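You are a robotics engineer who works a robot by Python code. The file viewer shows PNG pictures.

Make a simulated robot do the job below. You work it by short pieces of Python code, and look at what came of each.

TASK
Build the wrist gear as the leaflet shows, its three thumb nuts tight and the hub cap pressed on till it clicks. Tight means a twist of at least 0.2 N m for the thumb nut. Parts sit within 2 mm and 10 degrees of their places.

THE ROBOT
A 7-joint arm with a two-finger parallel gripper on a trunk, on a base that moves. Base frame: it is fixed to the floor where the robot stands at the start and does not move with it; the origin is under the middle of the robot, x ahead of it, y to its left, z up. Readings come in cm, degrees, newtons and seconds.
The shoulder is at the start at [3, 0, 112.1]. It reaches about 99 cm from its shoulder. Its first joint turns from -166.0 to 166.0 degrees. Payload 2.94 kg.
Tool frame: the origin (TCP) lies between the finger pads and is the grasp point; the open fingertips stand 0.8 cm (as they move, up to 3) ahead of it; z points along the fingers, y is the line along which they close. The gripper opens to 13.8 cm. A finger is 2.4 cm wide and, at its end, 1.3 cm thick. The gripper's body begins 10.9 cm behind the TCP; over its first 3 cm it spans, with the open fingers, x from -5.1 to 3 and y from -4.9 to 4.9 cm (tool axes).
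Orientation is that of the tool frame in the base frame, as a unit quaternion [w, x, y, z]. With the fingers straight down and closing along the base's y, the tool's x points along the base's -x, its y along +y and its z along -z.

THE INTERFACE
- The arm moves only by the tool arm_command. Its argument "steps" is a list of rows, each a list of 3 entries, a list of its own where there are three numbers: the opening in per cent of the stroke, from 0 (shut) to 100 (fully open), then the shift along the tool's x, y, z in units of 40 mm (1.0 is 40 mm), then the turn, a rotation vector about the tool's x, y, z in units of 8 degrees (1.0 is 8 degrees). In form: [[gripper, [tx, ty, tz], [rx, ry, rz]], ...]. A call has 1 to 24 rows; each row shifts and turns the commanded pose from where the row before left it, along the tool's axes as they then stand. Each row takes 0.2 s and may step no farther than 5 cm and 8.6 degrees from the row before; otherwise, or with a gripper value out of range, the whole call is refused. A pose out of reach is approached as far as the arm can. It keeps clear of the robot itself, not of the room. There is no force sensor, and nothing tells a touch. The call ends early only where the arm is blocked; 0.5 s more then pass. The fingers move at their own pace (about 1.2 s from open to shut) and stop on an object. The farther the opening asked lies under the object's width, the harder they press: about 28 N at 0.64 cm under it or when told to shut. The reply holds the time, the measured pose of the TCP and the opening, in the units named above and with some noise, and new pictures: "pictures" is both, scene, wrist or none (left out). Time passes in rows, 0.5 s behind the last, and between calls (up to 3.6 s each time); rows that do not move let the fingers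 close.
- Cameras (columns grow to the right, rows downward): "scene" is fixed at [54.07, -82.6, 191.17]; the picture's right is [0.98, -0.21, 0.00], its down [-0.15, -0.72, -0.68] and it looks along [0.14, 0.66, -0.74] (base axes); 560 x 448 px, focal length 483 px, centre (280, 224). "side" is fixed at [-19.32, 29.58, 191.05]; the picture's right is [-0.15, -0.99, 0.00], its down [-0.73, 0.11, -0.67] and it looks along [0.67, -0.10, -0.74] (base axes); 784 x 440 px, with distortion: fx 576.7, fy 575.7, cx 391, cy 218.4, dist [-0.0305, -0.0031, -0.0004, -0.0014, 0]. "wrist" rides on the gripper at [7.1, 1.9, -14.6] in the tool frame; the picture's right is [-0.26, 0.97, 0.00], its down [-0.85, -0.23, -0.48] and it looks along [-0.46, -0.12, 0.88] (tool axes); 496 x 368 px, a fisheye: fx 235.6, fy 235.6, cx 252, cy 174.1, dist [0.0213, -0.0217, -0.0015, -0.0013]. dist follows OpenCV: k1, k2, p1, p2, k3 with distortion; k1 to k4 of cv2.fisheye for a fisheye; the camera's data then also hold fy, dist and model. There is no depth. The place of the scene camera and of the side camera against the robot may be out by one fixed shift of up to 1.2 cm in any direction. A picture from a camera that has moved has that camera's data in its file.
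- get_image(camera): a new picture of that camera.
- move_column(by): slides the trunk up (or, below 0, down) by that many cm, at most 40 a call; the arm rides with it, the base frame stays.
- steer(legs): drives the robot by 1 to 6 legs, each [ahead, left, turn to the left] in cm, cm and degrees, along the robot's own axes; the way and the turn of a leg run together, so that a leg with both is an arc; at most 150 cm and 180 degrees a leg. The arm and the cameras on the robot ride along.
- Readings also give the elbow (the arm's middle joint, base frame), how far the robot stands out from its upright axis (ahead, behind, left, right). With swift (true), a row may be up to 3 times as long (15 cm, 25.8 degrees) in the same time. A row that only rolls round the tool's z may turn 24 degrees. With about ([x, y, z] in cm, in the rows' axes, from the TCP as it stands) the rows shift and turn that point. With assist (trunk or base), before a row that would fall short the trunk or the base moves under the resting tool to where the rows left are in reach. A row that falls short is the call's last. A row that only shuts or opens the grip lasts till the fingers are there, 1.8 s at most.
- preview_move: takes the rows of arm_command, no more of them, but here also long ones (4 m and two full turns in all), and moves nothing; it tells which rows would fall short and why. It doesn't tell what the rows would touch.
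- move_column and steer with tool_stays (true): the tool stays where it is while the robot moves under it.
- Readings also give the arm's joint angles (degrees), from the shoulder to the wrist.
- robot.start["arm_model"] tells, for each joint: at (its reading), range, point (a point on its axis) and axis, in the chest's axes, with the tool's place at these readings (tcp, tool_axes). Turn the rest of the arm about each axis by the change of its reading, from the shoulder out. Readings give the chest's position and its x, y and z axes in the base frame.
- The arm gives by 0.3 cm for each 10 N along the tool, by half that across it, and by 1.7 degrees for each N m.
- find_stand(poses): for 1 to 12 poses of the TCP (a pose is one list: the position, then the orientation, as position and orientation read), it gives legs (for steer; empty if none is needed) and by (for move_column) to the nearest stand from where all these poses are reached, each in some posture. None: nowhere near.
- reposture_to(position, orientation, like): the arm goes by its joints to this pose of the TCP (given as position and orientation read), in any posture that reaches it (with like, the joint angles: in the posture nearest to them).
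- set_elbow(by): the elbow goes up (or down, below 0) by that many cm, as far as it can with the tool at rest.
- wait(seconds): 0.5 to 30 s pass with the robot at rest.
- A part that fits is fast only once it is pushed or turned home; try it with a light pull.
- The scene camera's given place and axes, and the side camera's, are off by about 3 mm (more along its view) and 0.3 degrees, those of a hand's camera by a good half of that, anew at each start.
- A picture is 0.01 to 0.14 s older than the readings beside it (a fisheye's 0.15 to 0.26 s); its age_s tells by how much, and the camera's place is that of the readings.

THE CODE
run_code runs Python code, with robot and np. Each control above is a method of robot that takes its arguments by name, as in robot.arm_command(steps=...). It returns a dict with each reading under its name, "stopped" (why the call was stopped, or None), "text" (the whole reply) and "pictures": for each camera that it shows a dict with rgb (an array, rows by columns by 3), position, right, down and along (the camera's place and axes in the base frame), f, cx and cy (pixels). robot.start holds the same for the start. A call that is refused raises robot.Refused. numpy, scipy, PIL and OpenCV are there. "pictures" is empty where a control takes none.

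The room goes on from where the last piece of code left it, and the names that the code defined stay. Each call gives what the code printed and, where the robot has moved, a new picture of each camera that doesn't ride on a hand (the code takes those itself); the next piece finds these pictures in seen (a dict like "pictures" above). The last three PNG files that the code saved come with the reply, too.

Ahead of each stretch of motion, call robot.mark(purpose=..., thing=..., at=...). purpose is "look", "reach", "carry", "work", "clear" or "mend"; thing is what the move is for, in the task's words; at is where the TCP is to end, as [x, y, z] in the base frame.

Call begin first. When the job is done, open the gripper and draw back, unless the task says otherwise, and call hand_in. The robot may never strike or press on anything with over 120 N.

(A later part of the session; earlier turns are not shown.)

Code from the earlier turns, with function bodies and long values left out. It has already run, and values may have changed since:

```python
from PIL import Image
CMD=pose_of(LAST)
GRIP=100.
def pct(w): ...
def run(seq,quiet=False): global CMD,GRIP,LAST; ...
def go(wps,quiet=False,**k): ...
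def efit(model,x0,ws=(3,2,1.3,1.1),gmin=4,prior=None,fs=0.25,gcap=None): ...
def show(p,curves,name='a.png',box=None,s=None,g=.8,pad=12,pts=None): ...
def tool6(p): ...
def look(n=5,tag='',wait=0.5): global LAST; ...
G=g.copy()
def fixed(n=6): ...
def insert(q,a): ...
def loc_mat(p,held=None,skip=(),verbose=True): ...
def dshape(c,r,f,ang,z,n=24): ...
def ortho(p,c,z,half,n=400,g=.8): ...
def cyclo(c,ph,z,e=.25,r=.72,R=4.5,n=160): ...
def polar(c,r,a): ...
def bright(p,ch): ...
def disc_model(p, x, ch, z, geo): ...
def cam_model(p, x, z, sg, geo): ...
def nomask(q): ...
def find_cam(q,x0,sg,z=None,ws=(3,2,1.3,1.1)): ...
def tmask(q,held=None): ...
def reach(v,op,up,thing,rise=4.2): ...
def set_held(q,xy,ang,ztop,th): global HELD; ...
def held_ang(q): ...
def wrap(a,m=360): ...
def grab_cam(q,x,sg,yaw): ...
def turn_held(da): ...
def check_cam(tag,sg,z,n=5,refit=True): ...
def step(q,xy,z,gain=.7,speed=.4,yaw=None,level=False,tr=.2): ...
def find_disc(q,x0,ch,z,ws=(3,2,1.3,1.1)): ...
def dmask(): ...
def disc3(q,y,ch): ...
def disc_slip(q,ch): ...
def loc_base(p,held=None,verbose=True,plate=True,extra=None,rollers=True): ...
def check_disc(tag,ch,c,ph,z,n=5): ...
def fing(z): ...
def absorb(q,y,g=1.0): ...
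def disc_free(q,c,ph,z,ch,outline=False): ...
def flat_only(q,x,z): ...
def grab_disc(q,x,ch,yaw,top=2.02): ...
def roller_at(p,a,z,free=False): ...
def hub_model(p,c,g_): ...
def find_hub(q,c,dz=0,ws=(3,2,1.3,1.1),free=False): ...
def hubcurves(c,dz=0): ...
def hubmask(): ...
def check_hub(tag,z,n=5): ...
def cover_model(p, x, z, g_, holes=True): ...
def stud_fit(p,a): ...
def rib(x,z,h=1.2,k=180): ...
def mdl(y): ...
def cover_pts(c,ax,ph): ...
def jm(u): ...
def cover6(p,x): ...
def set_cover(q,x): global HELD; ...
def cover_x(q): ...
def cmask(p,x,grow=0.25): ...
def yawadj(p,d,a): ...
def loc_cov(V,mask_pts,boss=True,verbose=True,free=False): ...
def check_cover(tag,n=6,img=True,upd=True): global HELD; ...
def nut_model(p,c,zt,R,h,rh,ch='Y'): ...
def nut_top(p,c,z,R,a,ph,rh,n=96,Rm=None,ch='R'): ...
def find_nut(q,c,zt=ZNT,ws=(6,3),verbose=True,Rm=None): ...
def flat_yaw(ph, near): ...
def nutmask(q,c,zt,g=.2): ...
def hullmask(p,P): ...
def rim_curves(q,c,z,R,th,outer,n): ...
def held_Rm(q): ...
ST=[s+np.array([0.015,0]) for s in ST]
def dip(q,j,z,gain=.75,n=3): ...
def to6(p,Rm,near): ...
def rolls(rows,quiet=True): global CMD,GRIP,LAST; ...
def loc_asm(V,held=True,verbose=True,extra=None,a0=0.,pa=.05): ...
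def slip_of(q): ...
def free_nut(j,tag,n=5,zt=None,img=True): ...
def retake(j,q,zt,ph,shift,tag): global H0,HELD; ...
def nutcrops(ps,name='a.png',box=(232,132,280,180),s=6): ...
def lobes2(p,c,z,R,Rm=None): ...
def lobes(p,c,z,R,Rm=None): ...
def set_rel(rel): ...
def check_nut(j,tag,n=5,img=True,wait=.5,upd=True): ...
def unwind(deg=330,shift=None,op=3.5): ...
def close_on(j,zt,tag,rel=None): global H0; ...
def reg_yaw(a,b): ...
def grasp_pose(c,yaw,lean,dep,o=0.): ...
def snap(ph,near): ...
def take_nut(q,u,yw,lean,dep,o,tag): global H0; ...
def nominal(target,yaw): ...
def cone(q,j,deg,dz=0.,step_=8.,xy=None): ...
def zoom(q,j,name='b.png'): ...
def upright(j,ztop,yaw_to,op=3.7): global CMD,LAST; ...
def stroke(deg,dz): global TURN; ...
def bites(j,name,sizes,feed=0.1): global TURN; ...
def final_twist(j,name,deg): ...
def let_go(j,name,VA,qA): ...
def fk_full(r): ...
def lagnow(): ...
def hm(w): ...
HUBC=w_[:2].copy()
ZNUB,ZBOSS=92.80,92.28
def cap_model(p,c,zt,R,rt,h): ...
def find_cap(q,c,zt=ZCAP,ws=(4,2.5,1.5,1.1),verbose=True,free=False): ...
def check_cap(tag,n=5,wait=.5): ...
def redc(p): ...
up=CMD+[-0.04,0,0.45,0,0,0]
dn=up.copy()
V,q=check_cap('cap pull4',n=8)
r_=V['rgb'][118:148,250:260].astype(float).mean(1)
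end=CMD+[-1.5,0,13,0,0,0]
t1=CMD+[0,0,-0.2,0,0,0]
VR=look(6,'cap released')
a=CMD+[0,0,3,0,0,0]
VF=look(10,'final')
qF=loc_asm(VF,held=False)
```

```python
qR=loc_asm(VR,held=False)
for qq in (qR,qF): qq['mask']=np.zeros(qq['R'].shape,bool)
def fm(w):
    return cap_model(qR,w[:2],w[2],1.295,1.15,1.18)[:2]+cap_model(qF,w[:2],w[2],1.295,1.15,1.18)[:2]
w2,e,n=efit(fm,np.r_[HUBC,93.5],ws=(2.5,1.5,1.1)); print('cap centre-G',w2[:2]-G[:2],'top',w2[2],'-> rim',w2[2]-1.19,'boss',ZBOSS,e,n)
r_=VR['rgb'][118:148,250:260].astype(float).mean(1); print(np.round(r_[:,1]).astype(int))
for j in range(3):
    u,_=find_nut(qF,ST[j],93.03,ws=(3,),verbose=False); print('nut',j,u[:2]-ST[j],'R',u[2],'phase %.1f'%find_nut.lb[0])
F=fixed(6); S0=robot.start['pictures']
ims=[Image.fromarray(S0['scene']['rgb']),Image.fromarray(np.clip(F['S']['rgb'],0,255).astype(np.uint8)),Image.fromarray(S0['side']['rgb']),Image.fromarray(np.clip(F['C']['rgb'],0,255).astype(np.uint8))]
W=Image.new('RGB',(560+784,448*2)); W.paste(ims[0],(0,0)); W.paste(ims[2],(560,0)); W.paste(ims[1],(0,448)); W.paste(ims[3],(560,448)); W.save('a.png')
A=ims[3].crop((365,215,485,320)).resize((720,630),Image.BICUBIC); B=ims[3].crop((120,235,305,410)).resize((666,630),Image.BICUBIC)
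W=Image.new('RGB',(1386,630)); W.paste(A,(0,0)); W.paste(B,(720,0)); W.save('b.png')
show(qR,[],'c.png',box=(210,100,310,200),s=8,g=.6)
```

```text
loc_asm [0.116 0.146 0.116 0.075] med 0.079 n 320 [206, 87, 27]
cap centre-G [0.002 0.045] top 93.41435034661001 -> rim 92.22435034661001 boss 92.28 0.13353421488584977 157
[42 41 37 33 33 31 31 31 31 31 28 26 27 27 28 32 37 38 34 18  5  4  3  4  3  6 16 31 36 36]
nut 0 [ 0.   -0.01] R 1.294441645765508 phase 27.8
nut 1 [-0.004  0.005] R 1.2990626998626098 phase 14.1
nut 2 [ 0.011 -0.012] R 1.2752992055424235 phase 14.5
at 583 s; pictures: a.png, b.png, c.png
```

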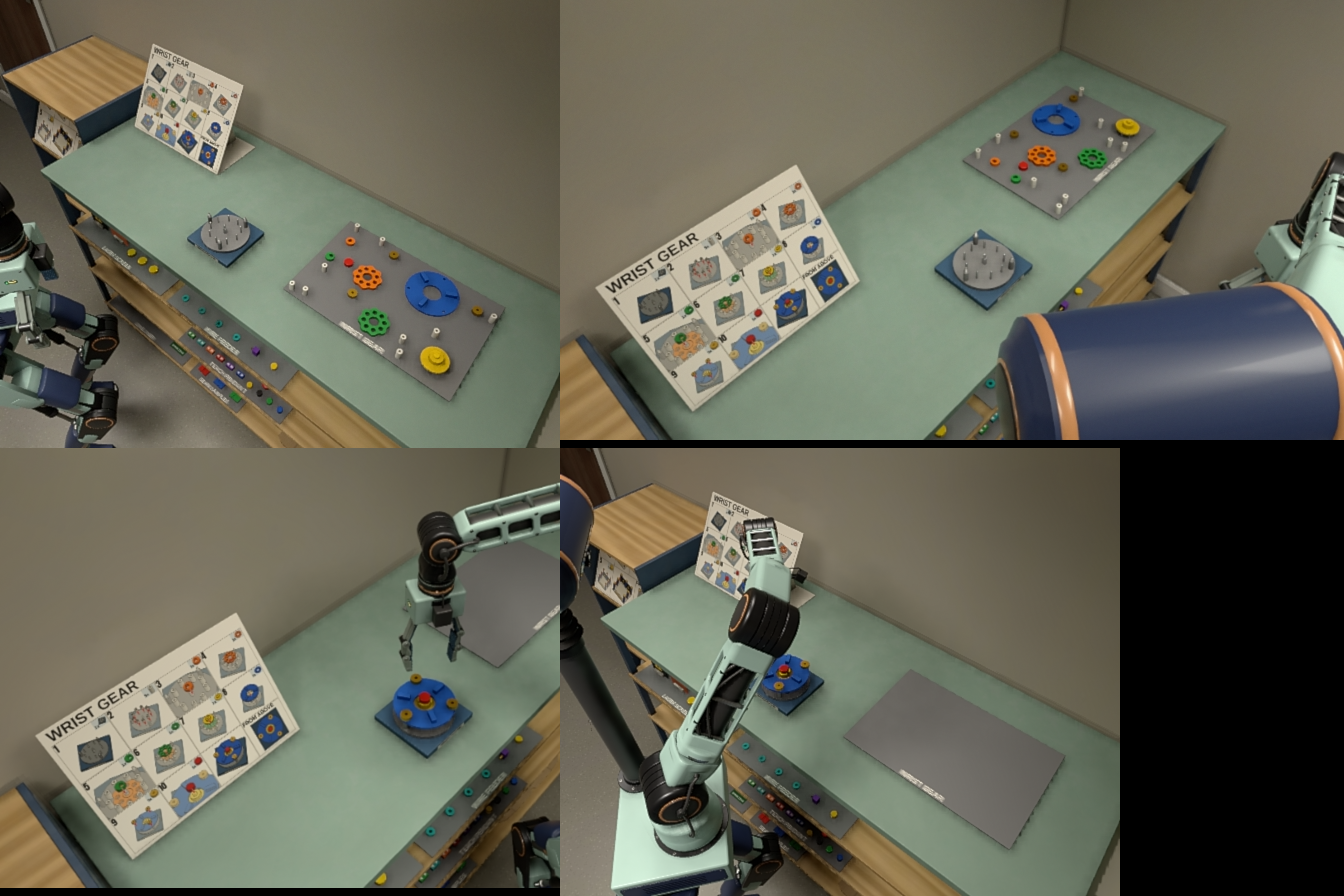

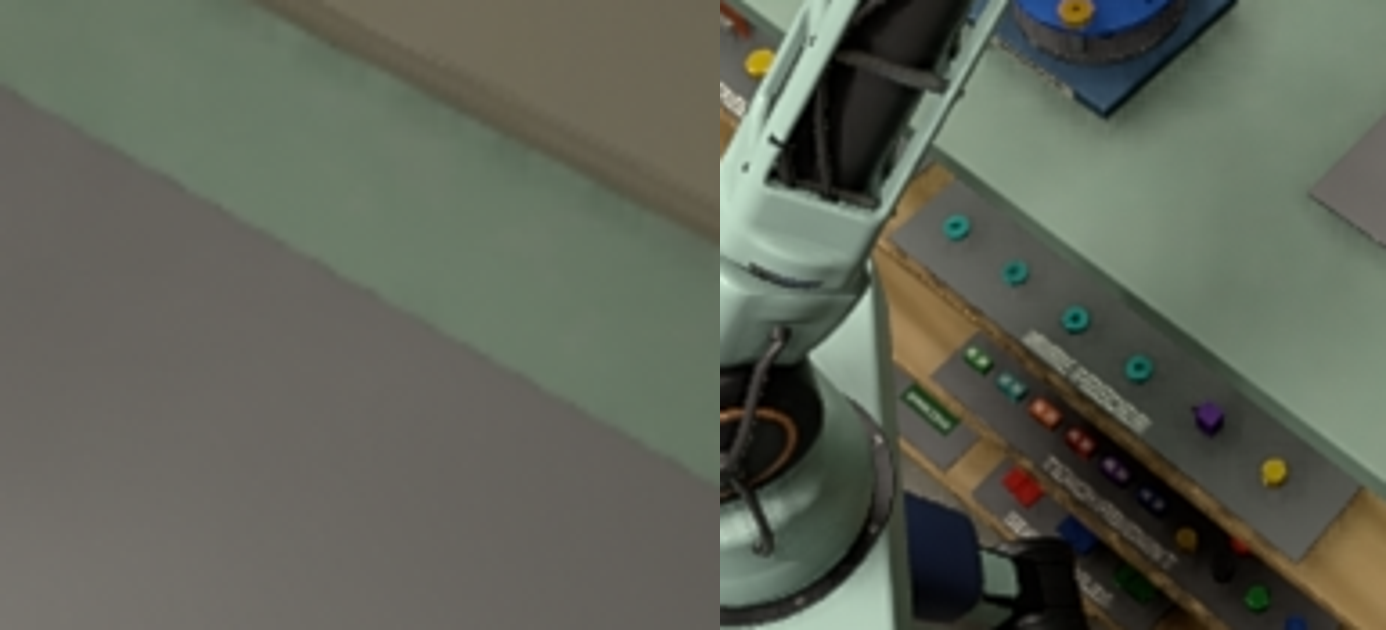

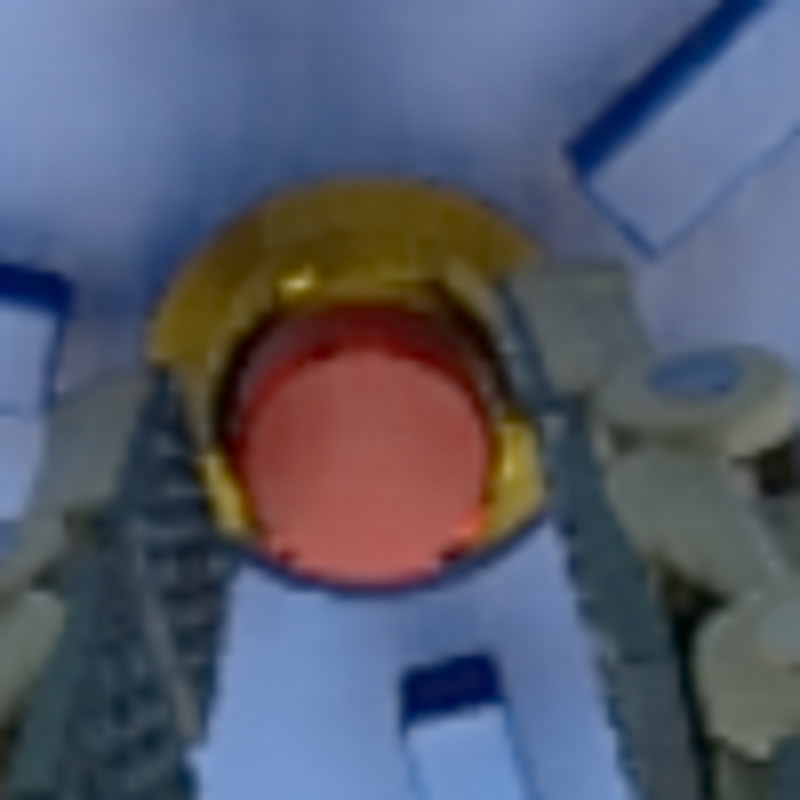

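Request:
hand_in()

```text
Handed in.
```

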